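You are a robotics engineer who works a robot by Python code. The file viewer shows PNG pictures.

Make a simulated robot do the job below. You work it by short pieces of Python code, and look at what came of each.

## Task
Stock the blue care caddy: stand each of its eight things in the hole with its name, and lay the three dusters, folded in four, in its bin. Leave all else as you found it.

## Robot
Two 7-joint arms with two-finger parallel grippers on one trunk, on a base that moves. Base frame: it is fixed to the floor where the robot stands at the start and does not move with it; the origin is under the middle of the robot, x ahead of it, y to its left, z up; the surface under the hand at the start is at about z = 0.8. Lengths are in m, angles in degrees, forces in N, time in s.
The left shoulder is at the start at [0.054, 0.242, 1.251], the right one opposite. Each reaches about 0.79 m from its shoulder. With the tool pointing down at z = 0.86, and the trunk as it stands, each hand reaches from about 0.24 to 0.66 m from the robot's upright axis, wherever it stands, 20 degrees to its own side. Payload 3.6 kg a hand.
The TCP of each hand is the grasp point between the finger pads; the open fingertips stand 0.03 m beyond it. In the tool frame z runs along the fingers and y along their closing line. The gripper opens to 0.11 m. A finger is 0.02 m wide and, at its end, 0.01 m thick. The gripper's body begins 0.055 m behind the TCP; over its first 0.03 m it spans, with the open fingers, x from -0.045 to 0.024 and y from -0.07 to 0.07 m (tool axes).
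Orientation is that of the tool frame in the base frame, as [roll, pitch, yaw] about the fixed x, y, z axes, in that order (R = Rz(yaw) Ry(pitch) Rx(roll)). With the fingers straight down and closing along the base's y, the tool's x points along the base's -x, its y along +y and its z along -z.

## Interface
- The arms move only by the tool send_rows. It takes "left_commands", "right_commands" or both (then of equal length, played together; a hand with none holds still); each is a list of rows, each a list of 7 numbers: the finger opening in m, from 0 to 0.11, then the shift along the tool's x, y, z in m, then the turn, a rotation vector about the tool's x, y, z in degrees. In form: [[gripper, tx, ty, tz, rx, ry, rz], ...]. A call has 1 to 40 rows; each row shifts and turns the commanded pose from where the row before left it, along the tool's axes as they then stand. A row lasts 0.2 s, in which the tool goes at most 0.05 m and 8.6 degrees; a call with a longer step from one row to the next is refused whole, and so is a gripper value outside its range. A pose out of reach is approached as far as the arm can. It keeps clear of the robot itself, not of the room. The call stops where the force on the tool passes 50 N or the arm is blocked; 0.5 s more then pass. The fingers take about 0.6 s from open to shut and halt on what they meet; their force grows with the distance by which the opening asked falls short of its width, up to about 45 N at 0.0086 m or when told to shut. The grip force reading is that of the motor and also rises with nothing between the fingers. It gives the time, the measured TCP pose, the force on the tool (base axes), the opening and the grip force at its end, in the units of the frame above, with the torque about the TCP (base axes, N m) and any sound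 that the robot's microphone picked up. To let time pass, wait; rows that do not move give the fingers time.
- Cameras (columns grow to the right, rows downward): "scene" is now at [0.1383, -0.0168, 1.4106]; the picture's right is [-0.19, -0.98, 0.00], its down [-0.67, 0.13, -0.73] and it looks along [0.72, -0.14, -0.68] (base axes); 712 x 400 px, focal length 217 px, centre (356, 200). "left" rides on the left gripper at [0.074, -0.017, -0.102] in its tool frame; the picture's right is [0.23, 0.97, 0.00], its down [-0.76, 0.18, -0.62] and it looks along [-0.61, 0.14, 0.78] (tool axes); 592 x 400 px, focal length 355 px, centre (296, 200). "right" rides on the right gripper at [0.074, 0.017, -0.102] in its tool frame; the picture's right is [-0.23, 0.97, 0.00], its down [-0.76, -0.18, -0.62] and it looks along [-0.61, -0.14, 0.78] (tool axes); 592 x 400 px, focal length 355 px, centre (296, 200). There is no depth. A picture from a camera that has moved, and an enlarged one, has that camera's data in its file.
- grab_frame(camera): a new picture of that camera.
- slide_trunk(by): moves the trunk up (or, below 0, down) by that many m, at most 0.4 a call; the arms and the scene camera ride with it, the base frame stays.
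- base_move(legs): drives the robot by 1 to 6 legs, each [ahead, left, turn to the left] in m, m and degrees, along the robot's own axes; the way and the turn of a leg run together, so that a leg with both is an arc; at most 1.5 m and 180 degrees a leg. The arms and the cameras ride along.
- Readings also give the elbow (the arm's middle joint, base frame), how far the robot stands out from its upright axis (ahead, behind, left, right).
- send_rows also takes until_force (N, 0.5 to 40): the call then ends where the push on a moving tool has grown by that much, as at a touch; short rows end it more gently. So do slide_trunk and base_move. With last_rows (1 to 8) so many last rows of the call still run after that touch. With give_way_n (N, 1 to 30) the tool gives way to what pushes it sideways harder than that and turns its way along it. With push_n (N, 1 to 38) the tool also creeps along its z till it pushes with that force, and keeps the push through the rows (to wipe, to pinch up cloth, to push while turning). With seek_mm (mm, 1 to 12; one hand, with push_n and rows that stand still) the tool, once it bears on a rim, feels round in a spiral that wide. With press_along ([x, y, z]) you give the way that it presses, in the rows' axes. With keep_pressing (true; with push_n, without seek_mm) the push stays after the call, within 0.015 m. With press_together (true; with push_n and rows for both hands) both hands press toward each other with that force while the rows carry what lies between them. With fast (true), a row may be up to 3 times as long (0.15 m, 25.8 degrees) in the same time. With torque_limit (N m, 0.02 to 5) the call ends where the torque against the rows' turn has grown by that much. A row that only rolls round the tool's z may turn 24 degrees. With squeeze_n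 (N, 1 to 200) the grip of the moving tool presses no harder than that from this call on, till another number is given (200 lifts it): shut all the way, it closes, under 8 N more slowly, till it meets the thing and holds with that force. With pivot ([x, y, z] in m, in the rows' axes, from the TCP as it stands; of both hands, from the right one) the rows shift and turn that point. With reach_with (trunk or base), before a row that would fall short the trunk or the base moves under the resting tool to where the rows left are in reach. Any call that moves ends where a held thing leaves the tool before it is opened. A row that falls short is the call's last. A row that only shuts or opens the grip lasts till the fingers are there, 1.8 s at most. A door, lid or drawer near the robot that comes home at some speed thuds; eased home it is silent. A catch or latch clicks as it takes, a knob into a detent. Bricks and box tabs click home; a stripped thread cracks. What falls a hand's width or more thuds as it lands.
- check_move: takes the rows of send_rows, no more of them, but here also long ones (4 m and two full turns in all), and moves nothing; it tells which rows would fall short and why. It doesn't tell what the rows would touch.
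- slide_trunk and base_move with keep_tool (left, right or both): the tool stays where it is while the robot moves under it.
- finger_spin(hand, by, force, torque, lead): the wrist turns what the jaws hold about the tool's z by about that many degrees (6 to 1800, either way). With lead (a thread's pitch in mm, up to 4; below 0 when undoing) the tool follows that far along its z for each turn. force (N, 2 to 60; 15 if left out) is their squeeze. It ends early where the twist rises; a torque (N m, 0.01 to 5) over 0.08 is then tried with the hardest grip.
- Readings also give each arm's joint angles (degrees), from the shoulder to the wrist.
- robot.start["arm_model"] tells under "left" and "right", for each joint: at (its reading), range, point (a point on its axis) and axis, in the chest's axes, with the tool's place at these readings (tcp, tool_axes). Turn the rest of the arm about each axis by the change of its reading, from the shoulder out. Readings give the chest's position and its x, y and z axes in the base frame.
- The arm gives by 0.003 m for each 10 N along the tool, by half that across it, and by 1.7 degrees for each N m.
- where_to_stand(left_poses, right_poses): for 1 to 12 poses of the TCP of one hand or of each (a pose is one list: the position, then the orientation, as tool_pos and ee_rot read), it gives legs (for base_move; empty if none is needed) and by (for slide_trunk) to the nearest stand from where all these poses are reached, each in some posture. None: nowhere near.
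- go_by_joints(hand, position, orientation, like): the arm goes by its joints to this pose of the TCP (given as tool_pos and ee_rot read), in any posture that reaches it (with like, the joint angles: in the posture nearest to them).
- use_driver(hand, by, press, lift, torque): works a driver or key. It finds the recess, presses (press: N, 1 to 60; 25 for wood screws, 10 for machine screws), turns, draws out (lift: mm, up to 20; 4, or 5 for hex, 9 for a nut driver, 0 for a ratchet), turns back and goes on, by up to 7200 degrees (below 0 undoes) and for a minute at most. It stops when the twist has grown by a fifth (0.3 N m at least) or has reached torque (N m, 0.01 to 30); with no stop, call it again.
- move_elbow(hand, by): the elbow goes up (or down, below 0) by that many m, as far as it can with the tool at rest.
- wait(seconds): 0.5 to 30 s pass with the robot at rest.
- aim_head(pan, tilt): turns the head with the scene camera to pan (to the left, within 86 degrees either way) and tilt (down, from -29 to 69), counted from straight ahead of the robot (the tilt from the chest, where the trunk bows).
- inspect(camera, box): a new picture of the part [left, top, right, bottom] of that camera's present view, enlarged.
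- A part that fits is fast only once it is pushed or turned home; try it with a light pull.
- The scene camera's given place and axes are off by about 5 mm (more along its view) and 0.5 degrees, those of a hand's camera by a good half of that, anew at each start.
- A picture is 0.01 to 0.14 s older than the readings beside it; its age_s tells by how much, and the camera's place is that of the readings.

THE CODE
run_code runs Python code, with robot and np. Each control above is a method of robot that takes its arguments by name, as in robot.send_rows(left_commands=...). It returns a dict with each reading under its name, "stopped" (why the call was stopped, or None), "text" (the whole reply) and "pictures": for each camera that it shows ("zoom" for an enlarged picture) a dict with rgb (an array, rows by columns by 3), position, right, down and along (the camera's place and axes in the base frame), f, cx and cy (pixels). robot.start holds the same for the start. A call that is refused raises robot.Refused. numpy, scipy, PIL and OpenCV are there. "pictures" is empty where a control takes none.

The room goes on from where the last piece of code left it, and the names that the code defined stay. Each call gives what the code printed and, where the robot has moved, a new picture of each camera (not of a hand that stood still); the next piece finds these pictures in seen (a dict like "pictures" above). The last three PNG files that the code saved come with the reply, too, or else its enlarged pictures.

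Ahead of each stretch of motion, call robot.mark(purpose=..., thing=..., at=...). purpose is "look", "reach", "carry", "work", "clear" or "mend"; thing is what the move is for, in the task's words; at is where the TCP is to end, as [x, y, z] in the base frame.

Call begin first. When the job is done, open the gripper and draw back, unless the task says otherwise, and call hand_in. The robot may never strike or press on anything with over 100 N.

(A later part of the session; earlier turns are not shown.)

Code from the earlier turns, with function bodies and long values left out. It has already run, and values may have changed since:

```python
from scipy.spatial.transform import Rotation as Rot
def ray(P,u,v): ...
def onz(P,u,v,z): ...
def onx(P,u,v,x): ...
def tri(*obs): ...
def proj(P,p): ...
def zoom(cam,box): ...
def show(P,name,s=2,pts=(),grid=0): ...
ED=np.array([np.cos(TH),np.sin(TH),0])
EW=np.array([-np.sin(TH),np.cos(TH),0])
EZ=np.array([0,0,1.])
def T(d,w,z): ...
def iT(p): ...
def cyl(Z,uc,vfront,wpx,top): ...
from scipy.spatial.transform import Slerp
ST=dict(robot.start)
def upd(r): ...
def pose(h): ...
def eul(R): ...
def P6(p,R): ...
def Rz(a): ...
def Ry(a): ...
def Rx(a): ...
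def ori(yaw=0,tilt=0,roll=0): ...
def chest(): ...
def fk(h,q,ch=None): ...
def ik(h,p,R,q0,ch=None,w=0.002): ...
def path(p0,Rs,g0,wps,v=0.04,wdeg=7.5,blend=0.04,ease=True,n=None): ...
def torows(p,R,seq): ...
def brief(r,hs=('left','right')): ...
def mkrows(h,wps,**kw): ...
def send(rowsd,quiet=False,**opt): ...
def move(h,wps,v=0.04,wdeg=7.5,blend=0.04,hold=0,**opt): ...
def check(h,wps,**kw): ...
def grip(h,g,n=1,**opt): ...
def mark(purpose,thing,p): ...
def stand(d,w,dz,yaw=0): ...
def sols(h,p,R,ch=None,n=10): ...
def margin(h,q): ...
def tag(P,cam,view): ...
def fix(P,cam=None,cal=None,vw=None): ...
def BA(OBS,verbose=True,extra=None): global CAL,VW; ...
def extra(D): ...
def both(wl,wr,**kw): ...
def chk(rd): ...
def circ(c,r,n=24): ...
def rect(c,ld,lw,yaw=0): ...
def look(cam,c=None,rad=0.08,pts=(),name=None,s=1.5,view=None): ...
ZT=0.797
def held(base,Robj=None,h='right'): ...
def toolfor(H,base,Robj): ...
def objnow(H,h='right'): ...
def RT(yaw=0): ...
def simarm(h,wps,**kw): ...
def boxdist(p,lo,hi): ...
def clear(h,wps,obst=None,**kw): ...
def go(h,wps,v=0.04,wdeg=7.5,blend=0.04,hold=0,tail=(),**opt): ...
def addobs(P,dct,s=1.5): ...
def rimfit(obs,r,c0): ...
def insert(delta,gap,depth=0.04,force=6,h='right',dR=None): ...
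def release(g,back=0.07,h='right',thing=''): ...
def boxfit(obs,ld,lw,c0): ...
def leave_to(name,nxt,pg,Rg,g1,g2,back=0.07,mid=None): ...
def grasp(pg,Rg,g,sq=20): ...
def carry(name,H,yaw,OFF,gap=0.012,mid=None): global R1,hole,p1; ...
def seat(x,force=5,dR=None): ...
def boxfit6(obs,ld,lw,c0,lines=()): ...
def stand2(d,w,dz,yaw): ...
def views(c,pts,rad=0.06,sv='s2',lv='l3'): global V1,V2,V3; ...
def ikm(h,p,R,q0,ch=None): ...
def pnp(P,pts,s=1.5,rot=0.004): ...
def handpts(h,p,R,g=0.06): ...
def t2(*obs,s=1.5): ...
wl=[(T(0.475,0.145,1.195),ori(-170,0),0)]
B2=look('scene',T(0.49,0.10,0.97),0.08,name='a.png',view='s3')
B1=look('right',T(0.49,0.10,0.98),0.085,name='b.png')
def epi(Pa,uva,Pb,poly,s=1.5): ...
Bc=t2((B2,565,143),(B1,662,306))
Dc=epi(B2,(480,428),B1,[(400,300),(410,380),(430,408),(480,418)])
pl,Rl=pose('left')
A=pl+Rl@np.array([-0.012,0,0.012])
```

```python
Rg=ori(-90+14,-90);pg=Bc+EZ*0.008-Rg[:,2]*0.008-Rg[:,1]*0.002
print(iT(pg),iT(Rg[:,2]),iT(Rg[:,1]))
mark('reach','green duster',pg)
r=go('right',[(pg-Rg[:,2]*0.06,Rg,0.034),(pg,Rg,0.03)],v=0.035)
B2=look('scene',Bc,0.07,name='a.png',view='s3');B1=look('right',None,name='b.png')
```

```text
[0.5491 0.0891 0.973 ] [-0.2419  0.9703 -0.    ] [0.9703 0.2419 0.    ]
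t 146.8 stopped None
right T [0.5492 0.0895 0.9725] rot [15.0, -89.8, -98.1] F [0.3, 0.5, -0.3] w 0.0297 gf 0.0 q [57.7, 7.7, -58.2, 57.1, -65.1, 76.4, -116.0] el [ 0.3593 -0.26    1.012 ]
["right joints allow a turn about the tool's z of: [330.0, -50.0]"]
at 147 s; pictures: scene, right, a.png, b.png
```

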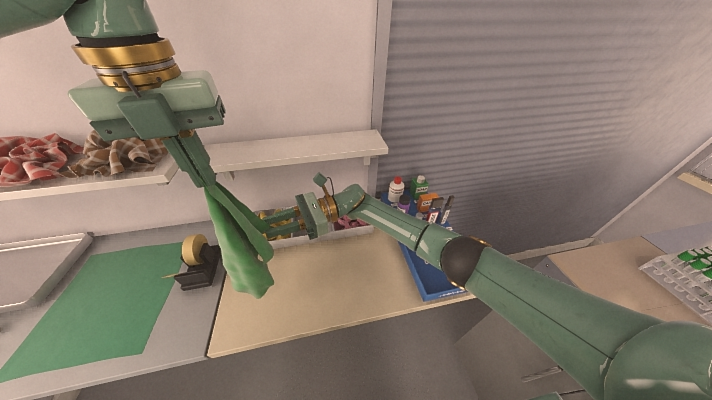

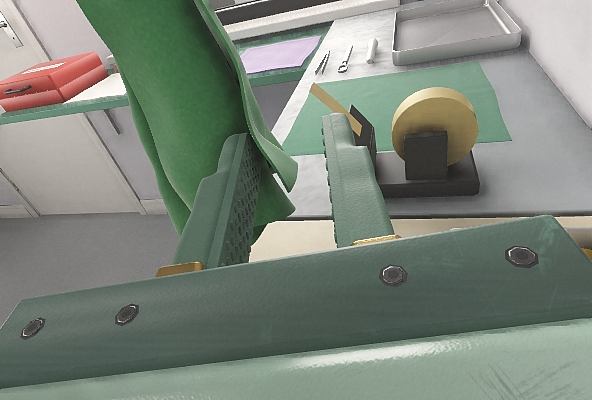

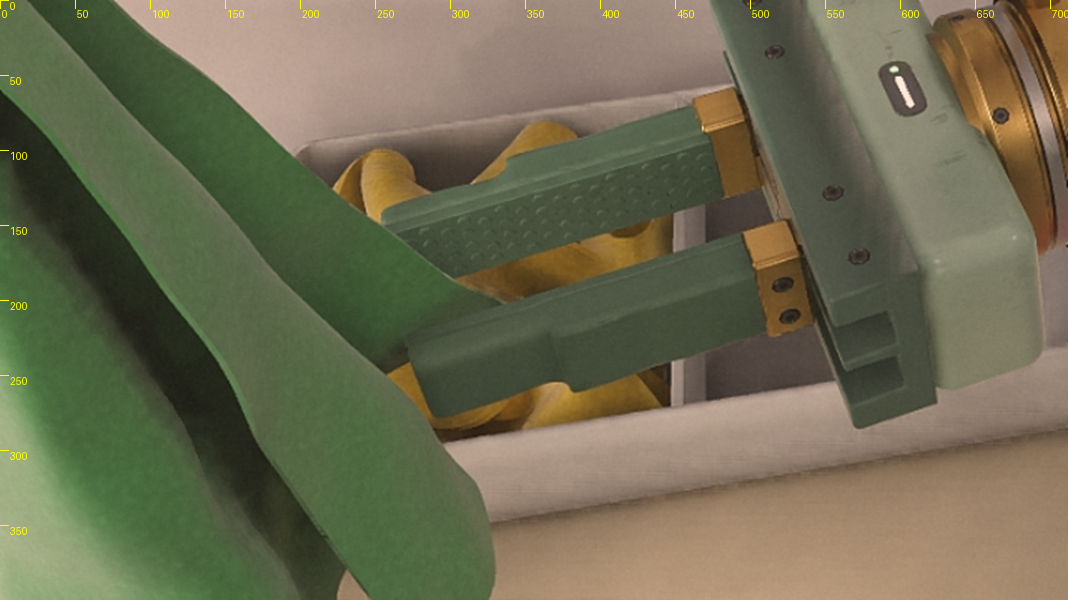

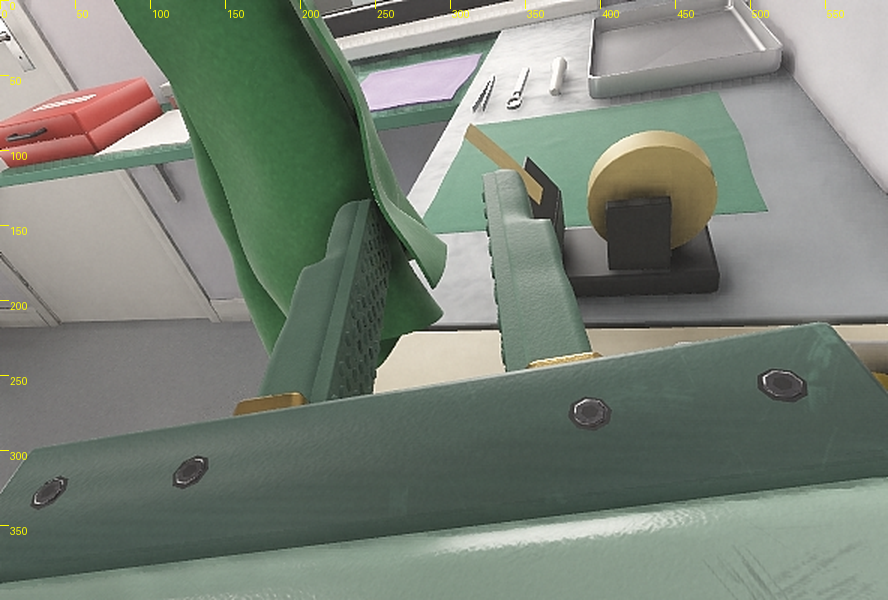

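```python
r=grip('right',0.0,squeeze_n=200)
F=fix(look('scene',None,view='s3'));print('table edge',iT(onz(F,210,353,ZT)),iT(onz(F,400,309,ZT)))
CT={'left':np.array([-0.012,0,0.012]),'right':np.array([-0.008,0,0.008])}
def corner(h):
    p,R=pose(h);return p+R@CT[h]
def seqrows(h,seq):
    p,R=pose(h);return torows(p,R,[(c-Q@CT[h],Q,g) for c,Q,g in seq])
def smooth(n): 
    w=np.ones(n);w[0]=w[-1]=0.5;return np.cumsum(w)/w.sum()
def spread(mid1,dist,Rl1,Rr1,n,dir1=-EW):
    A,B=corner('left'),corner('right');u=(B-A);d0=np.linalg.norm(u);u/=d0;m0=(A+B)/2
    rv=np.cross(u,dir1);ang=np.arctan2(np.linalg.norm(rv),u@dir1);rv/=np.linalg.norm(rv)
    sl=Slerp([0,1],Rot.from_matrix([pose('left')[1],Rl1]));sr=Slerp([0,1],Rot.from_matrix([pose('right')[1],Rr1]));L=[];R_=[]
    for t in np.minimum(smooth(n),1):
        v=Rot.from_rotvec(rv*ang*t).apply(u);m=m0+(mid1-m0)*t;d=d0+(dist-d0)*t-0.02*np.sin(np.pi*t)
        L.append((m-v*d/2,sl(t).as_matrix(),0));R_.append((m+v*d/2,sr(t).as_matrix(),0))
    return {'left':seqrows('left',L),'right':seqrows('right',R_)}
for yl in(-240,-255,-270):
    Rl1=ori(yl,-12);Rr1=ori(-90,-12)
    rd=spread(T(0.43,0.03,1.085),0.232,Rl1,Rr1,14);chk(rd)
    q=np.array(ST['left_joint angles'])
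    for c in (T(0.43,0.146,1.085),T(0.36,0.146,1.0),T(0.58,0.146,0.89),T(0.40,0.146,0.82)):
        q,e=ikm('left',c-Rl1@CT['left'],Rl1,q);print('  ',yl,iT(c),round(e,3),q.round())
```

```text
t 147.5 stopped None
right T [0.5497 0.0895 0.9732] rot [7.1, -89.9, -90.3] F [0.1, 0.1, -0.2] w 0.002 gf 44.9 q [57.8, 7.7, -58.2, 57.0, -65.1, 76.4, -115.9] el [ 0.3605 -0.2601  1.0129]
["right joints allow a turn about the tool's z of: [330.0, -50.0]"]
table edge [0.3689 0.2667 0.797 ] [ 0.3749 -0.166   0.797 ]
every row is in reach
   -240 [0.43  0.146 1.085] 0.0 [  83.   40.  -55.  127.  141. -134. -107.]
   -240 [0.36  0.146 1.   ] 0.0 [  68.   44.  -59.  144.  123. -127. -104.]
   -240 [0.58  0.146 0.89 ] 0.0 [  63.   29.  -58.   88.   96. -109. -157.]
   -240 [0.4   0.146 0.82 ] 0.0 [  45.   44.  -68.  124.   79. -100. -138.]
every row is in reach
   -255 [0.43  0.146 1.085] 0.0 [  79.   38.  -51.  125.  145. -139. -119.]
   -255 [0.36  0.146 1.   ] 0.0 [  64.   43.  -54.  143.  128. -131. -118.]
   -255 [0.58  0.146 0.89 ] 0.0 [  58.   25.  -49.   86.   98. -117. -171.]
   -255 [0.4   0.146 0.82 ] 0.0 [  39.   41.  -60.  123.   83. -105. -156.]
every row is in reach
   -270 [0.43  0.146 1.085] 0.0 [  78.   37.  -49.  124.  150. -143. -131.]
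   -270 [0.36  0.146 1.   ] 0.0 [  61.   42.  -51.  141.  132. -135. -131.]
   -270 [0.58  0.146 0.89 ] 0.009 [  46.    2.  -14.   85.   99. -164. -172.]
   -270 [0.4   0.146 0.82 ] 0.0 [  17.   20.  -29.  121.   89. -141. -172.]
at 148 s; pictures: scene, right
```

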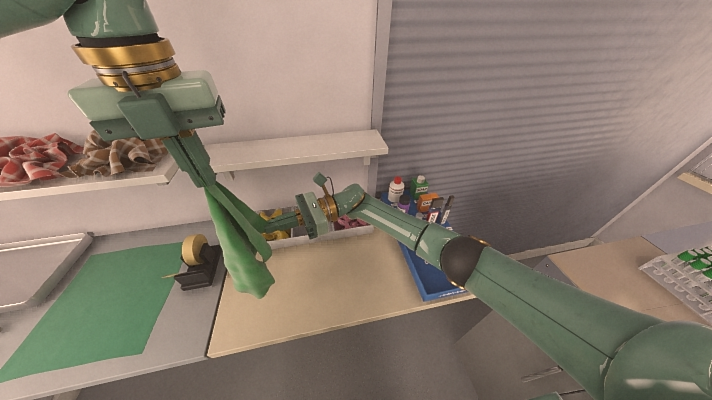

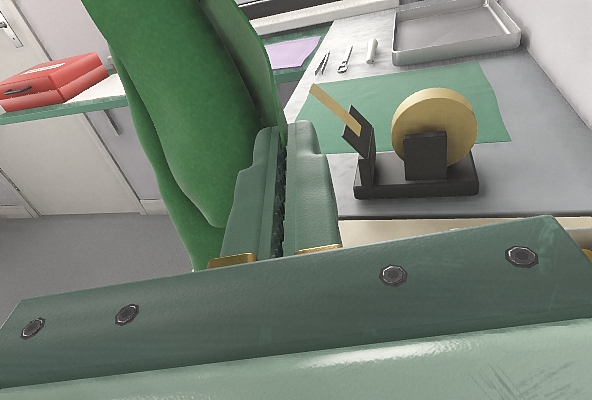

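```python
Rl1=ori(-245,-12);Rr1=ori(-90,-12)
rd=spread(T(0.43,0.03,1.085),0.232,Rl1,Rr1,14)
c=robot.check_move(**{h+'_commands':v for h,v in rd.items()})['text'];print(c)
mark('work','green duster',T(0.43,-0.08,1.09))
if 'every row' in c: r=send(rd)
B2=look('scene',T(0.43,0.03,0.97),0.2,name='a.png',view='s3')
```

```text
every row is in reach
t 152.5 stopped None
left T [0.4332 0.1382 1.0995] rot [-179.8, -11.9, -72.0] F [-0.5, 0.2, -0.6] w 0.0017 gf 45.3 q [81.5, 39.6, -53.3, 126.7, 142.8, -136.7, -110.4] el [0.3634 0.4212 1.1471]
right T [ 0.4291 -0.0797  1.0936] rot [179.8, -12.2, 83.2] F [0.2, -0.1, 0.0] w 0.002 gf 45.2 q [108.5, 36.1, -86.5, 120.4, -106.5, 98.3, -35.5] el [ 0.3742 -0.4035  1.2531]
["left joints allow a turn about the tool's z of: [80.0, -350.0]", "right joints allow a turn about the tool's z of: [240.0, -130.0]"]
at 153 s; pictures: scene, right, left, a.png
```

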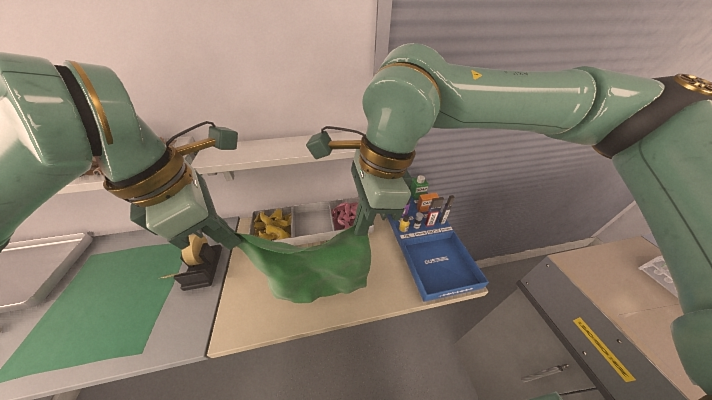

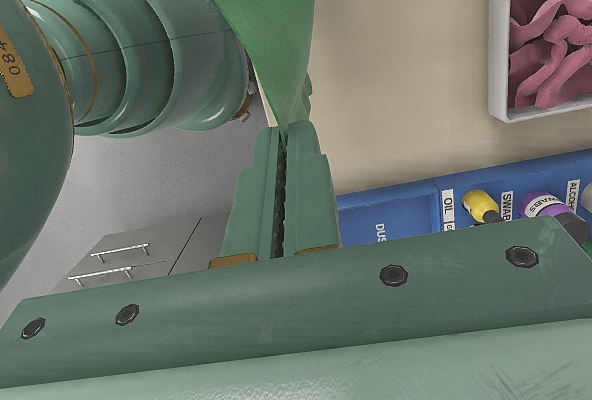

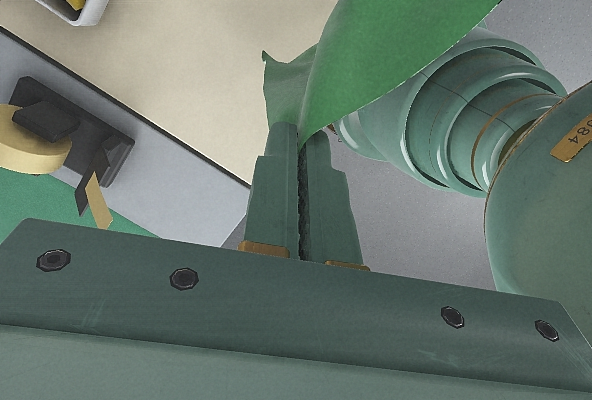

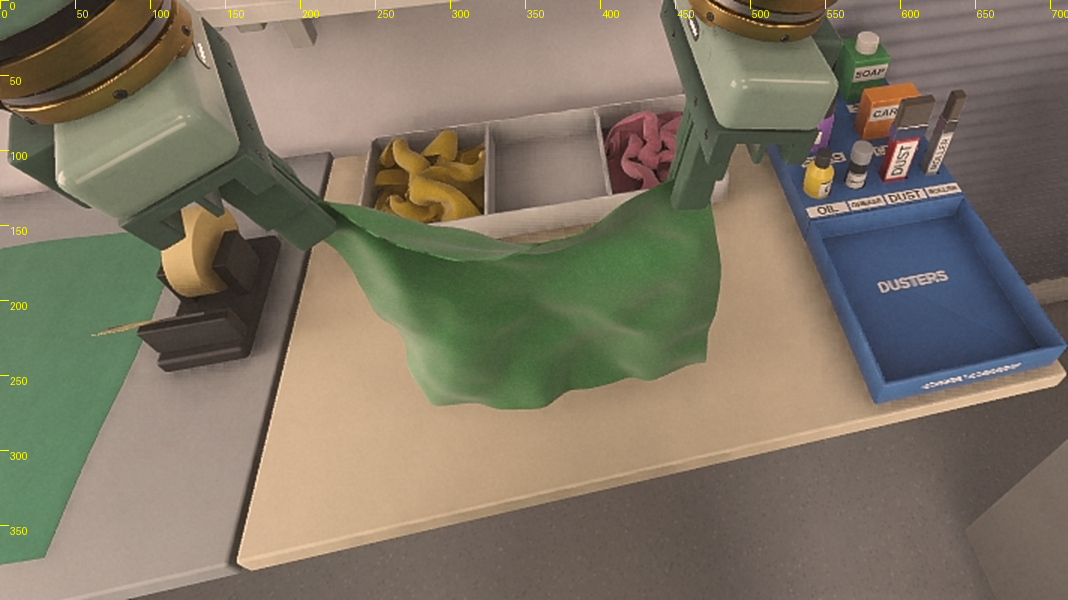

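```python
B2=look('scene',T(0.44,0.03,0.93),0.15,name='a.png',view='s3');B3=look('left',T(0.45,0.14,0.87),0.08,name='b.png');B1=look('right',T(0.45,-0.08,0.87),0.08,name='c.png')
```

```text
at 155 s; pictures: a.png, b.png, c.png
```

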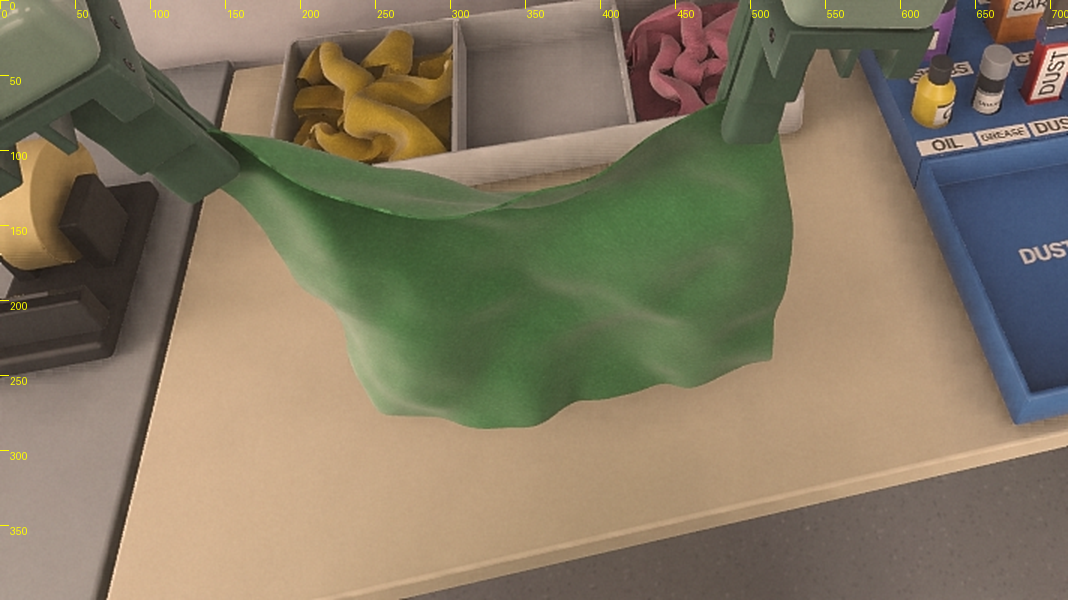

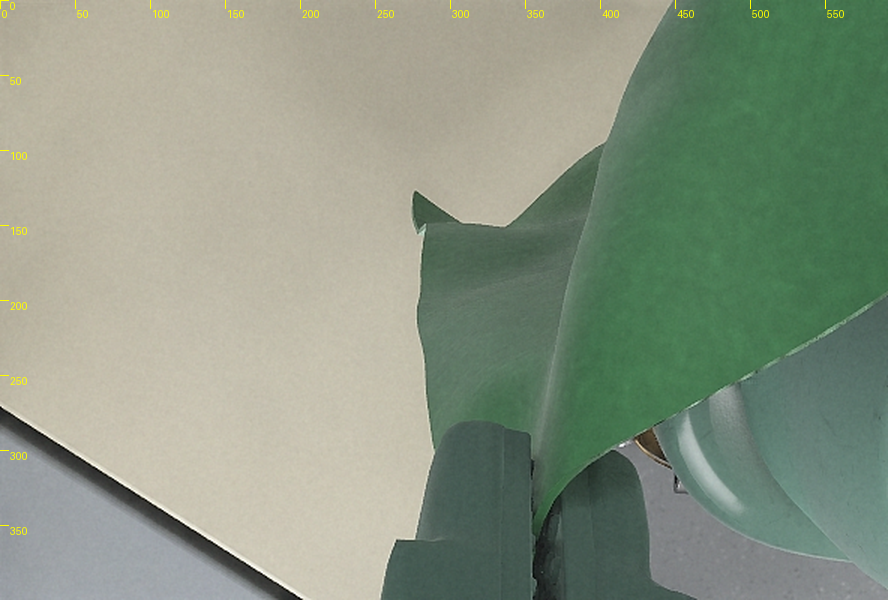

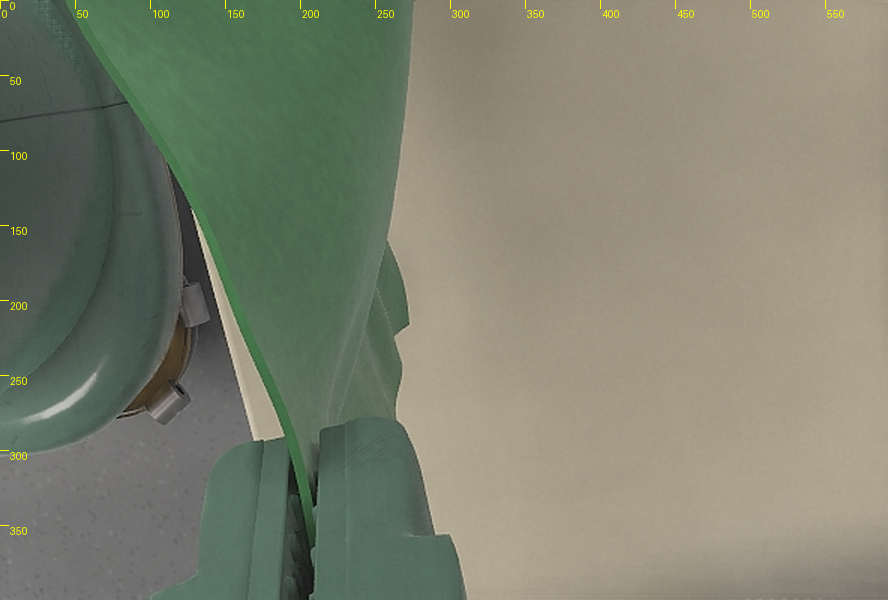

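```python
def tiltw(R,a): return Rot.from_rotvec(-EW*np.radians(a)).as_matrix()@R   # a>0: tool points ahead
def pair(wps,v=0.035,wdeg=7.5,blend=0.04,g=0):
    "wps: (left corner,Rl,right corner,Rr)"
    pl,Rl=pose('left');pr,Rr=pose('right')
    Ls=[(w[0],w[1],g) for w in wps];Rs=[(w[2],w[3],g) for w in wps]
    P=[(corner('left'),Rl,corner('right'),Rr)]+list(wps)
    L=[max(np.linalg.norm(b[0]-a[0])/v,np.linalg.norm(b[2]-a[2])/v,np.degrees(Rot.from_matrix(a[1].T@b[1]).magnitude())/wdeg,np.degrees(Rot.from_matrix(a[3].T@b[3]).magnitude())/wdeg,1e-3) for a,b in zip(P[:-1],P[1:])]
    s=np.r_[0,np.cumsum(L)];N=int(np.ceil(s[-1]+1));ts=np.minimum(smooth(N)*s[-1],s[-1]) if N>2 else np.linspace(0,s[-1],N+1)[1:]
    out={}
    for h,k in(('left',0),('right',2)):
        X=np.array([a[k] for a in P]);sl=Slerp(s,Rot.from_matrix([a[k+1] for a in P]))
        lin=lambda t:np.array([np.interp(t,s,X[:,j]) for j in range(3)])
        def at(t):
            for i in range(1,len(s)-1):
                b=min(blend/v,L[i-1]/2,L[i]/2)
                if abs(t-s[i])<b:
                    u=(t-s[i]+b)/(2*b);return (1-u)**2*lin(s[i]-b)+2*u*(1-u)*X[i]+u*u*lin(s[i]+b)
            return lin(t)
        out[h]=seqrows(h,[(at(t),sl(t).as_matrix(),g) for t in ts])
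    return out
def lvl(d,z,a=0,wm=0.03,dist=0.244): return (T(d,wm+dist/2,z),tiltw(Rl1,a),T(d,wm-dist/2,z),tiltw(Rr1,a))
def go2(rd,**opt):
    c=robot.check_move(**{h+'_commands':v[:40] for h,v in rd.items()})['text']
    if 'every row' not in c: raise Exception(c)
    return send(rd,**opt)
W=[lvl(0.335,1.075,-15),lvl(0.335,0.98,-15),lvl(0.47,0.965,-12),lvl(0.565,0.92,-10)]
rd=pair(W,v=0.028);print(len(rd['left']));chk(rd)
```

```text
17
every row is in reach
at 155 s; pictures: scene
```

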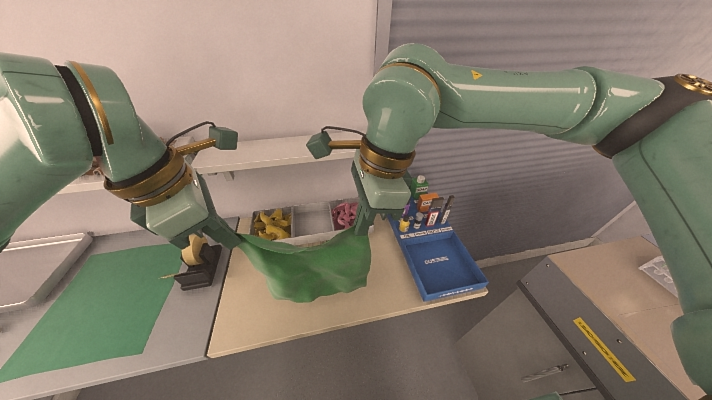

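```python
W=[lvl(0.335,1.075,-15),lvl(0.335,0.98,-15),lvl(0.47,0.965,-6),lvl(0.555,0.925,2)]
clear('left',[(w[0]-w[1]@CT['left'],w[1],0) for w in W]);clear('right',[(w[2]-w[3]@CT['right'],w[3],0) for w in W])
mark('work','green duster',W[-1][2])
r=go2(pair(W,v=0.026))
B2=look('scene',T(0.46,0.03,0.83),0.16,name='a.png',view='s3')
```

```text
12 rows {'shelf': (0.044, 'row', 11, 'pt', 15), 'tshelf': (0.078, 'row', 11, 'pt', 24), 'wall': (0.148, 'row', 11, 'pt', 15), 'tray': (0.074, 'row', 11, 'pt', 16), 'items': (0.35, 'row', 11, 'pt', 15), 'front': (0.357, 'row', 11, 'pt', 19), 'table': (0.11, 'row', 11, 'pt', 17), 'brush': (0.415, 'row', 11, 'pt', 15)} ikerr 0.0 minmargin 6 end q [  74.   37.  -72.   99.  103. -100. -156.]
12 rows {'shelf': (0.06, 'row', 11, 'pt', 11), 'tshelf': (0.293, 'row', 11, 'pt', 15), 'wall': (0.152, 'row', 11, 'pt', 4), 'tray': (0.07, 'row', 11, 'pt', 17), 'items': (0.118, 'row', 11, 'pt', 4), 'front': (0.134, 'row', 11, 'pt', 2), 'table': (0.105, 'row', 11, 'pt', 16), 'brush': (0.183, 'row', 11, 'pt', 4)} ikerr 0.0 minmargin 12 end q [  96.   28. -102.   92. -110.   78.  -50.]
t 158.9 stopped None
left T [0.5584 0.1427 0.9393] rot [-178.4, -12.9, -72.7] F [-0.2, 0.2, -0.8] w 0.0017 gf 44.9 q [52.2, 24.0, -38.5, 99.1, 100.6, -133.0, -150.1] el [0.3348 0.3514 1.008 ]
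right T [ 0.555  -0.0863  0.9349] rot [178.3, -11.5, 83.3] F [0.1, 0.1, -0.1] w 0.0017 gf 45.0 q [92.4, 28.4, -96.9, 91.6, -114.9, 82.6, -51.2] el [ 0.3966 -0.3664  1.1701]
["left joints allow a turn about the tool's z of: [20.0, -330.0]", "right joints allow a turn about the tool's z of: [250.0, -120.0]"]
at 159 s; pictures: scene, right, left, a.png
```

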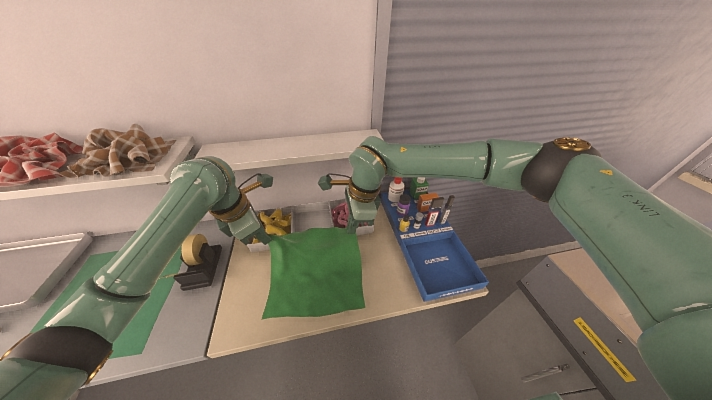

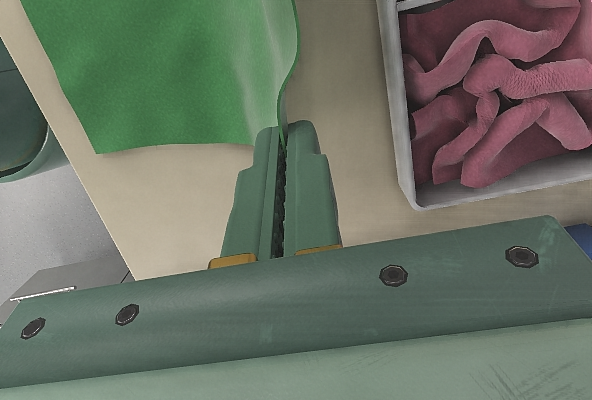

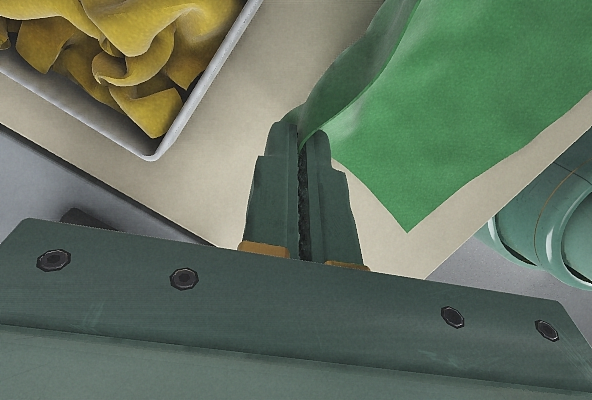

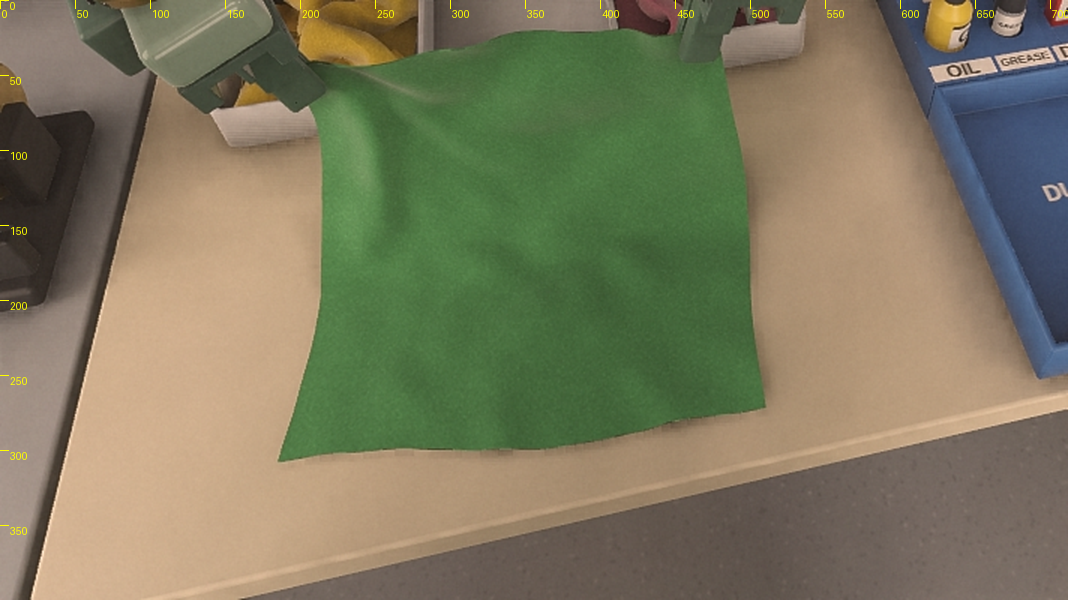

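```python
F=fix(B2);Dl=onz(F,279/1.5,461/1.5,0.80);Cr=onz(F,765/1.5,407/1.5,0.80);print(iT(Dl),iT(Cr),np.linalg.norm(Dl-Cr))
print('left cam',iT(onz(fix(seen['left'],'left'),408,233,0.80)),'right cam',iT(onz(fix(seen['right'],'right'),96,153,0.80)))
def foldpath(Dl,Cr,a=28,ztip=0.810,back=0.016):
    u=(Cr-Dl);u/=np.linalg.norm(u);n=np.cross(u,-EZ);n=n if n@ED>0 else -n;yaw=np.degrees(np.arctan2(n@EW,n@ED))
    m=(Dl+Cr)/2;hw=0.123
    def at(s,z,a_):
        c=np.array([m[0],m[1],z])+n*s
        return (c-u*hw,Rz(yaw)@tiltw(Rl1,a_),c+u*hw,Rz(yaw)@tiltw(Rr1,a_))
    ar=np.radians(a)
    end=at(back-0.02*np.sin(ar),ztip+0.02*np.cos(ar),a)
    print('yaw',yaw,'end',iT(end[0]),iT(end[2]))
    return [at(0.125,0.915,8),at(0.05,0.865,a*0.8),end]
W=foldpath(Dl,Cr);rd=pair(W,v=0.02);chk(rd)
for h,k in(('left',0),('right',2)):
    ws=[(w[k]-w[k+1]@CT[h],w[k+1],0) for w in W];clear(h,ws)
    p,R,_=ws[-1];print(h,[iT(p+R@np.array([x,y,0.03])) for x in(-.01,.01) for y in(-.011,.011)])
```

```text
[0.4156 0.1642 0.8   ] [ 0.3931 -0.0823  0.8   ] 0.24754444481726748
left cam [0.4172 0.1668 0.8   ] right cam [ 0.4016 -0.0848  0.8   ]
yaw -5.210987237947792 end [0.4221 0.1628 0.8277] [ 0.3997 -0.0821  0.8277]
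right hand would fall short: row 9, 10, 11 (row 9: joint 5 at its end (1 is at the shoulder); short by 0.016 m and 2.0 degrees; another posture of the arm reaches the last pose; with reach_with the robot looks for a place from which the rows are in reach)
6 rows {'shelf': (0.061, 'row', 0, 'pt', 15), 'tshelf': (0.088, 'row', 0, 'pt', 20), 'wall': (0.161, 'row', 0, 'pt', 6), 'tray': (0.074, 'row', 0, 'pt', 16), 'items': (0.35, 'row', 0, 'pt', 15), 'front': (0.354, 'row', 1, 'pt', 15), 'table': (0.006, 'row', 5, 'pt', 17), 'brush': (0.413, 'row', 1, 'pt', 15)} ikerr 0.0 minmargin 11 end q [  40.   53.  -75.  133.   38.  -80. -147.]
left [array([0.441 , 0.1606, 0.8183]), array([0.4226, 0.1529, 0.8089]), array([0.4447, 0.1425, 0.8258]), array([0.4263, 0.1348, 0.8165])]
6 rows {'shelf': (0.08, 'row', 0, 'pt', 11), 'tshelf': (0.298, 'row', 0, 'pt', 15), 'wall': (0.173, 'row', 0, 'pt', 10), 'tray': (0.078, 'row', 0, 'pt', 17), 'items': (0.121, 'row', 0, 'pt', 4), 'front': (0.126, 'row', 1, 'pt', 4), 'table': (0.0, 'row', 5, 'pt', 16), 'brush': (0.179, 'row', 0, 'pt', 4)} ikerr 0.0178 minmargin 0 end q [ 111.   -1. -147.  127. -164.   64.   50.]
right [array([ 0.4006, -0.0796,  0.8031]), array([ 0.4199, -0.0814,  0.8135]), array([ 0.4004, -0.0599,  0.8068]), array([ 0.4197, -0.0617,  0.8171])]
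at 159 s; pictures: scene
```

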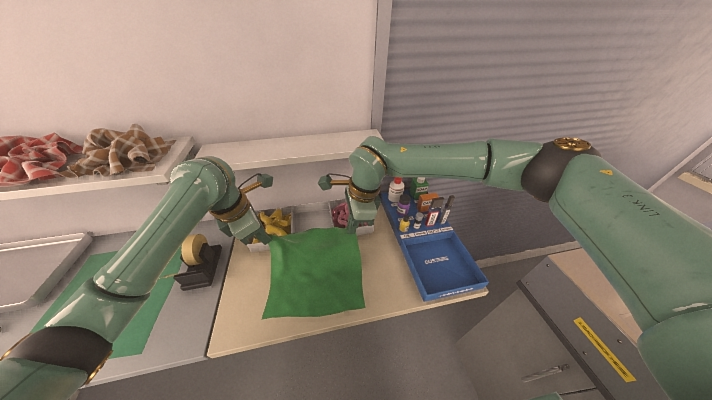

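```python
def tiplow(h,c,R): p=c-R@CT[h];return min((p+R@np.array([x,y,0.03]))[2] for x in(-.01,.01) for y in(-.011,.011))
def foldpath(Dl,Cr,Rl,Rr,al=25,ar=20,low=0.8035):
    u=(Cr-Dl);u/=np.linalg.norm(u);n=np.cross(u,-EZ);n=n if n@ED>0 else -n;yaw=np.degrees(np.arctan2(n@EW,n@ED))
    m=(Dl+Cr)/2;hw=0.1235;out=[[],[],[]]
    for h,R_,a,sg in(('left',Rl,al,-1),('right',Rr,ar,1)):
        Re=Rz(yaw)@tiltw(R_,a);c=np.array([m[0],m[1],0.83])+sg*u*hw
        ce=c+n*(0.018-0.02*np.sin(np.radians(a)));ce[2]+=low-tiplow(h,ce,Re)
        sl=Slerp([0,1],Rot.from_matrix([pose(h)[1],Re]))
        c1=c+n*0.125;c1[2]=0.915;c2=c+n*0.052;c2[2]=0.862
        out[0]+=[c1,sl(0.25).as_matrix()];out[1]+=[c2,sl(0.75).as_matrix()];out[2]+=[ce,Re]
    print('end',iT(out[2][0]),iT(out[2][2]));return [tuple(o) for o in out]
for tr,ar in[(-25,20),(-25,25),(-12,12),(-35,25)]:
    W=foldpath(Dl,Cr,Rl1,ori(-90,tr),25,ar);print(tr,ar);chk(pair(W,v=0.02))
    print(simarm('right',[(w[2]-w[3]@CT['right'],w[3],0) for w in W])[-1][0].round())
```

```text
end [0.425  0.1631 0.8223] [ 0.4042 -0.0831  0.8268]
-25 20
right hand would fall short: row 10, 11 (row 10: joint 5 at its end (1 is at the shoulder); short by 0.013 m and 1.0 degrees; another posture of the arm reaches the last pose; with reach_with the robot looks for a place from which the rows are in reach)
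[  74.   42. -107.  127. -164.   62.   -6.]
end [0.425  0.1631 0.8223] [ 0.4026 -0.0829  0.827 ]
-25 25
right hand would fall short: row 9, 10, 11 (row 9: joint 5 at its end (1 is at the shoulder); short by 0.015 m and 2.0 degrees; another posture of the arm reaches the last pose; with reach_with the robot looks for a place from which the rows are in reach)
[  71.   44. -104.  127. -164.   62.  -11.]
end [0.425  0.1631 0.8223] [ 0.4069 -0.0833  0.8272]
-12 12
every row is in reach
[  87.   30. -117.  123. -154.   72.    1.]
end [0.425  0.1631 0.8223] [ 0.4026 -0.0829  0.8255]
-35 25
right hand would fall short: row 9, 10, 11 (row 9: joint 5 at its end (1 is at the shoulder); short by 0.006 m and 1.0 degrees; another posture of the arm reaches the last pose; with reach_with the robot looks for a place from which the rows are in reach)
[  21.   44.  -53.  127. -164.   63.  -48.]
at 159 s; pictures: scene
```

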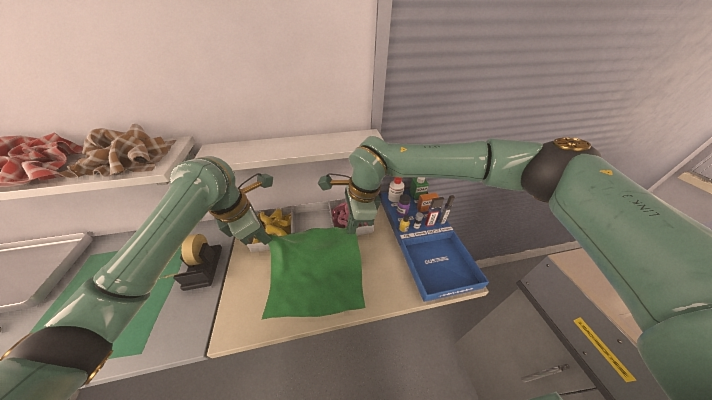

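```python
W=foldpath(Dl,Cr,Rl1,ori(-90,-12),22,15)
mark('work','green duster',W[-1][2])
r=go2(pair(W,v=0.02))
B2=look('scene',T(0.46,0.03,0.83),0.16,name='a.png',view='s3')
```

```text
end [0.426  0.163  0.8223] [ 0.4059 -0.0832  0.8275]
t 162.6 stopped None
left T [0.4233 0.1542 0.8373] rot [-158.9, -20.2, -83.0] F [-0.3, 0.5, -0.1] w 0.0017 gf 45.1 q [17.2, 40.6, -43.5, 130.4, 50.6, -94.2, -166.3] el [0.175  0.4295 0.9571]
right T [ 0.4049 -0.0774  0.8359] rot [164.5, -11.9, 81.0] F [0.1, 0.2, 0.1] w 0.0017 gf 45.5 q [78.1, 33.2, -109.3, 124.8, -163.2, 80.8, -5.6] el [ 0.3674 -0.3901  1.099 ]
["left joints allow a turn about the tool's z of: [70.0, -140.0]", "right joints allow a turn about the tool's z of: [180.0, -210.0]"]
at 163 s; pictures: scene, right, left, a.png
```

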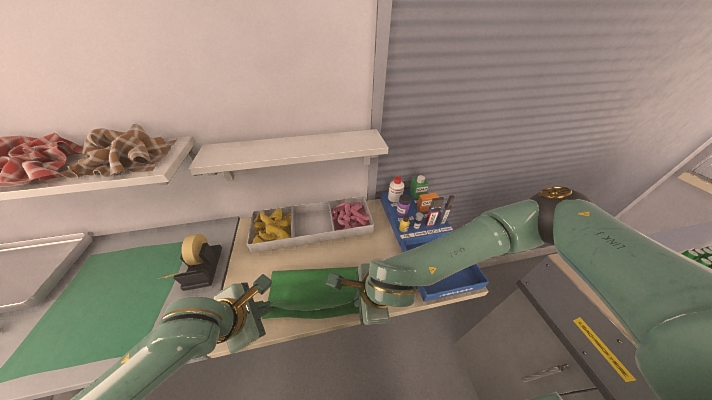

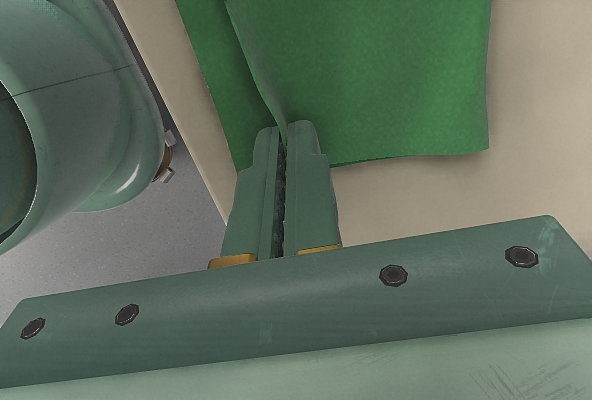

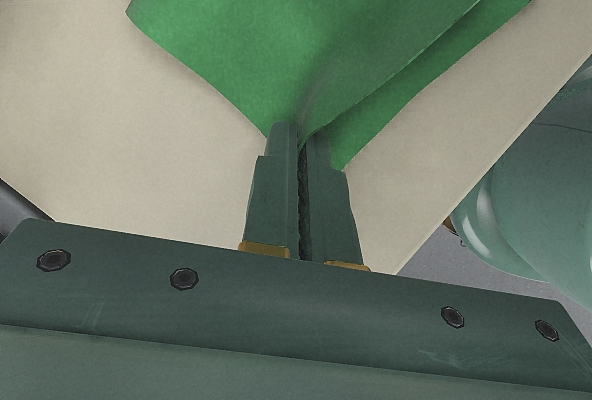

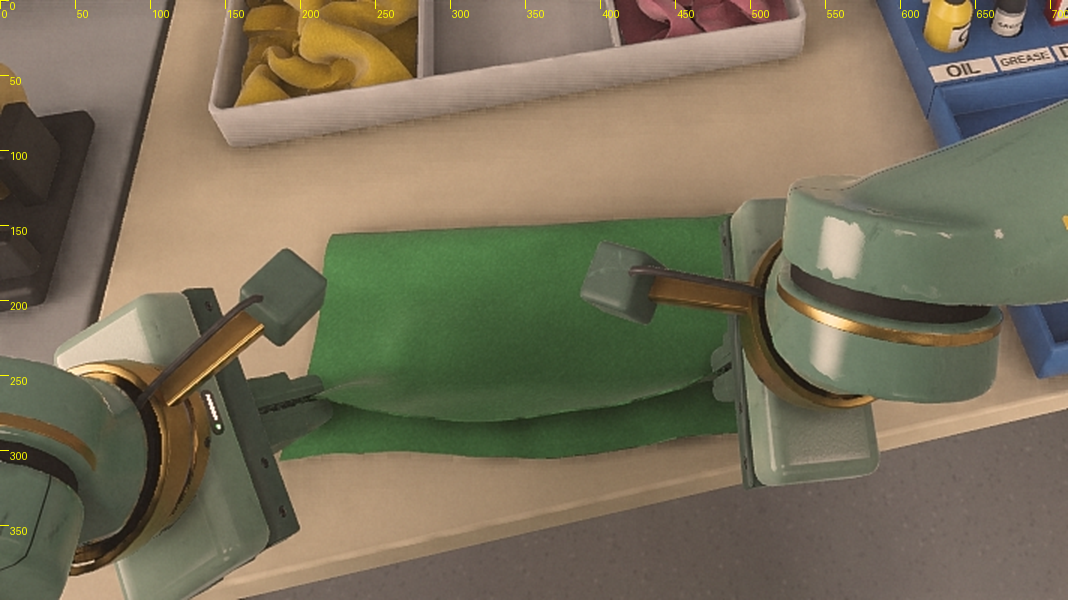

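```python
F=fix(B2);FR=fix(seen['right'],'right');FL=fix(seen['left'],'left')
print('lower L',iT(onz(F,281/1.5,458/1.5,0.80)),'mid',iT(onz(F,530/1.5,458/1.5,0.80)),'R',iT(onz(F,740/1.5,433/1.5,0.80)),iT(onz(FR,237,170,0.80)))
print('fold L',iT(onz(F,329/1.5,235/1.5,0.806)),iT(onz(FL,126,12,0.806)),'R',iT(onz(F,728/1.5,215/1.5,0.806)),iT(onz(FR,489,150,0.806)))
x=epi(B2,(500,421),tag(dict(seen['left']),'left',None),[(300*1.5,150*1.5),(380*1.5,90*1.5),(480*1.5,0)])
x=epi(B2,(620,407),tag(dict(seen['right']),'right',None),[(287*1.5,140*1.5),(255*1.5,80*1.5),(225*1.5,0)])
print(iT(corner('left')),iT(corner('right')))
```

```text
lower L [0.4168 0.1634 0.8   ] mid [0.3922 0.0399 0.8   ] R [ 0.3831 -0.0669  0.8   ] [ 0.3897 -0.0741  0.8   ]
fold L [0.5349 0.1477 0.806 ] [0.5391 0.1463 0.806 ] R [ 0.5019 -0.0849  0.806 ] [ 0.5099 -0.1098  0.806 ]
[0.4142 0.058  0.7889] 0.004 [720.   0.]
[ 0.4117 -0.0082  0.7896] 0.0005 [338.   0.]
[0.4257 0.1625 0.8226] [ 0.4068 -0.0837  0.8267]
at 163 s; pictures: none, as the robot has not moved
```

```python
def lean(R,a): return Rot.from_rotvec(ED*np.radians(a)).as_matrix()@R   # a>0: tool points to the left
print(iT(lean(ori(0,0),20)[:,2]))
for nm,p,R in[('pinch',T(0.46,0.03,0.83),ori(-7,0)),('over',T(0.47,-0.22,0.93),lean(ori(0,0),20)),('mid',T(0.47,-0.33,0.90),lean(ori(0,0),25)),('end',T(0.47,-0.375,0.84),lean(ori(0,0),25)),('end0',T(0.47,-0.365,0.84),lean(ori(0,0),10))]:
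    q,e=ikm('right',p,R,np.array([100,50,-115,110,-125,70,-130.]));print(nm,round(e,3),q.round())
for nm,p,R in[('pinch',T(0.475,0.14,0.83),lean(ori(-187,0),-6)),('top',T(0.46,0.03,0.93),ori(-187,0)),('end',T(0.445,-0.075,0.84),lean(ori(-187,0),15))]:
    q,e=ikm('left',p,R,np.array([70,30,-80,110,100,-90,-100.]));print(nm,round(e,3),q.round())
pl,Rl=pose('left');pr,Rr=pose('right')
rd={'left':torows(pl,Rl,[(pl-ED*0.006,Rl,0)]),'right':torows(pr,Rr,[(pr-ED*0.012,tiltw(Rr,-4),0)])};chk(rd)
```

```text
[ 0.      0.342  -0.9397]
pinch 0.0 [  87.    3. -111.   86. -123.   81. -109.]
over 0.0 [  99.   59. -109.  115. -103.   67. -148.]
mid 0.008 [ 101.   71. -117.  106.  -90.   63. -172.]
end 0.024 [  96.   71. -122.  100.  -90.   52. -172.]
end0 0.0 [  94.   67. -118.  101. -105.   63. -167.]
pinch 0.0 [ 69.  38. -87. 105.  93. -90. -93.]
top 0.0 [  88.   19.  -94.  104.  112. -103.  -68.]
end 0.0 [  78.  -11. -101.   70.  110. -113.  -65.]
every row is in reach
at 163 s; pictures: scene
```

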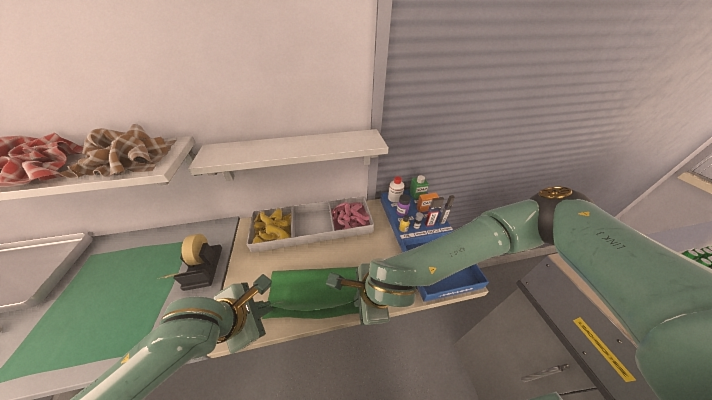

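```python
mark('work','green duster',pr-ED*0.012)
rd={'left':torows(pl,Rl,[(pl-ED*0.006+EZ*0.001,Rl,0),(pl-ED*0.006+EZ*0.001,Rl,0.018)]),'right':torows(pr,Rr,[(pr-ED*0.012+EZ*0.001,tiltw(Rr,-4),0),(pr-ED*0.012+EZ*0.001,tiltw(Rr,-4),0.018)])}
r=send(rd,quiet=True)
pl,Rl=pose('left');pr,Rr=pose('right')
wl=[(pl+EZ*0.04-ED*0.012,tiltw(Rl,-6),0.026),(T(0.475,0.175,0.90),lean(ori(-187,0),-6),0.04)]
wr=[(pr+EZ*0.04-ED*0.008,tiltw(Rr,-6),0.026),(T(0.45,-0.23,0.95),ori(-187,0),0.04)]
mark('clear','green duster',wr[-1][0])
r=go2(both(wl,wr,v=0.04,wdeg=8.2,blend=0.02))
B2=look('scene',T(0.46,0.03,0.81),0.11,name='a.png',view='s3')
```

```text
t 166.9 stopped None
left T [0.4749 0.1755 0.9001] rot [174.0, -1.0, -13.9] F [-0.5, 0.3, -0.3] w 0.0409 gf 0.2 q [48.0, 37.2, -48.2, 113.1, 106.5, -129.8, -83.2] el [0.2969 0.4125 1.013 ]
right T [ 0.45   -0.2301  0.9508] rot [180.0, 0.1, -14.2] F [0.1, 0.1, 0.0] w 0.0399 gf 0.1 q [83.6, 55.1, -85.0, 121.6, -134.6, 107.6, 38.9] el [ 0.3069 -0.4811  1.1529]
["left joints allow a turn about the tool's z of: [100.0, -260.0]", "right joints allow a turn about the tool's z of: [150.0, -220.0]"]
at 167 s; pictures: scene, right, left, a.png
```

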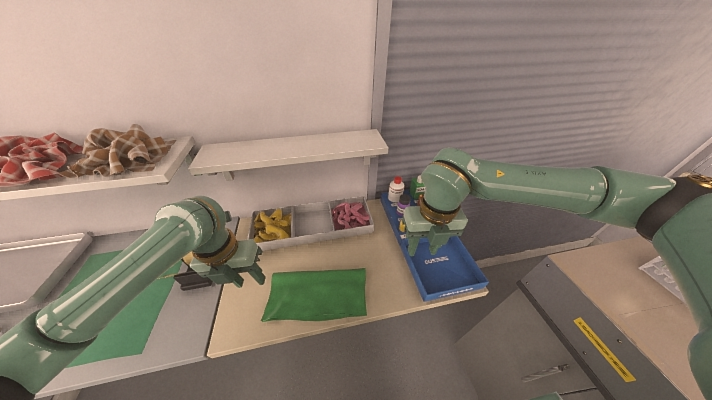

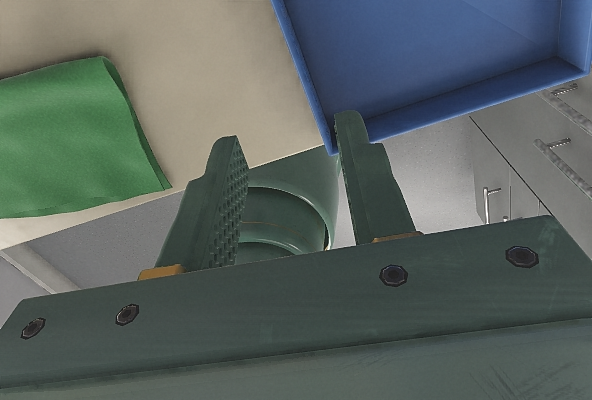

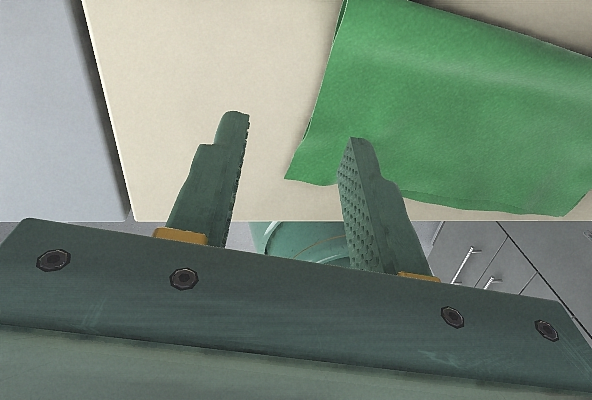

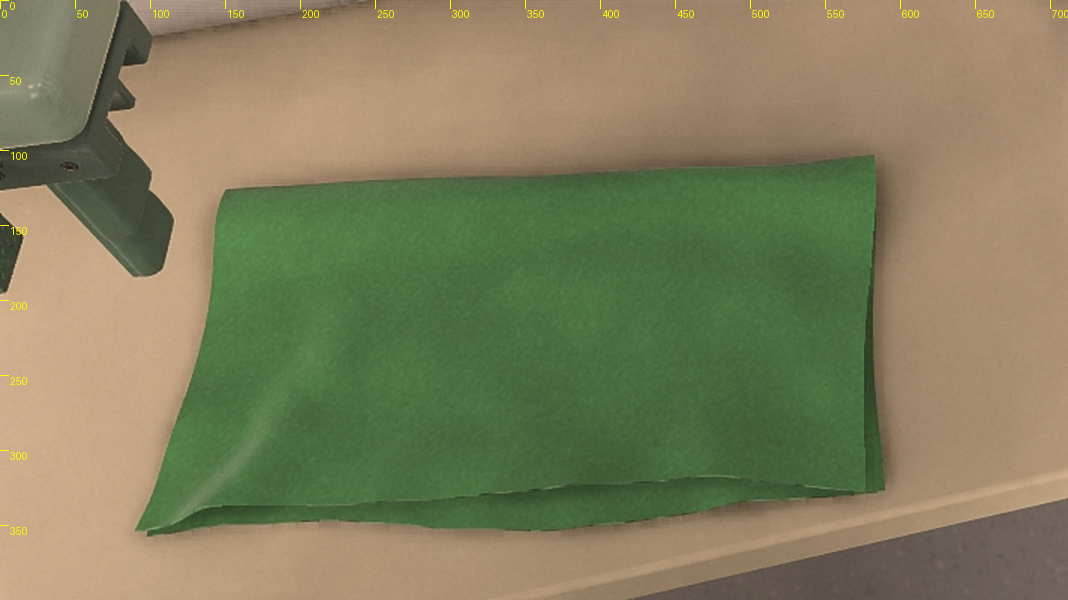

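```python
F=fix(B2);o=lambda u,v,z=0.802:onz(F,u/1.5,v/1.5,z)
Lf,Lm,Ln,Rf,Rn=o(222,195,0.806),o(198,350),o(140,533),o(875,158,0.806),o(876,491)
for x in(Lf,Lm,Ln,Rf,Rn):print(iT(x))
FL=fix(seen['left'],'left');print('left cam',iT(onz(FL,285,179,0.802)),iT(onz(FL,322,75,0.802)))
```

```text
[0.5272 0.1461 0.806 ]
[0.469 0.151 0.802]
[0.4099 0.1645 0.802 ]
[ 0.4932 -0.106   0.806 ]
[ 0.3748 -0.0789  0.802 ]
left cam [0.4087 0.1672 0.802 ] [0.4826 0.1523 0.802 ]
at 167 s; pictures: none, as the robot has not moved
```

```python
def unit(v): return v/np.linalg.norm(v)
ax=unit(((Rf+Rn)-(Lf+Ln))*[1,1,0]);yw=np.degrees(np.arctan2(-ax@ED*-1,-ax@EW));print(yw)
Rg=Rz(yw)@lean(ori(-180,0),-6)
tip=Lm+ax*0.0135;tip[2]=0.804;pg=tip-Rg[:,2]*0.03
mark('reach','green duster',pg)
r=go('left',[(pg+EZ*0.02,Rg,0.042),(pg,Rg,0.042)],v=0.03,blend=0.015)
r=send({'left':[[0.042,0,0,0,0,0,0] for _ in range(3)]+[[0.0,0,0,0,0,0,0]]},push_n=6)
B2=look('scene',T(0.47,0.13,0.82),0.07,name='a.png',view='s3')
```

```text
-7.943064327160047
t 168.3 stopped None
left T [0.4663 0.1408 0.8336] rot [174.0, -0.1, -15.1] F [-0.2, 0.6, -0.2] w 0.0409 gf 0.0 q [39.9, 29.2, -48.7, 106.5, 91.9, -124.6, -90.9] el [0.2807 0.374  0.9721]
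["left joints allow a turn about the tool's z of: [80.0, -260.0]"]
t 169.6 stopped None
left T [0.4667 0.1391 0.8351] rot [173.8, -0.2, -15.1] F [-1.9, -0.5, 12.6] w 0.0017 gf 44.8 q [40.0, 29.1, -48.8, 106.5, 91.9, -124.5, -90.9] el [0.2807 0.374  0.9721]
["left joints allow a turn about the tool's z of: [80.0, -260.0]"]
at 170 s; pictures: scene, left, a.png
```

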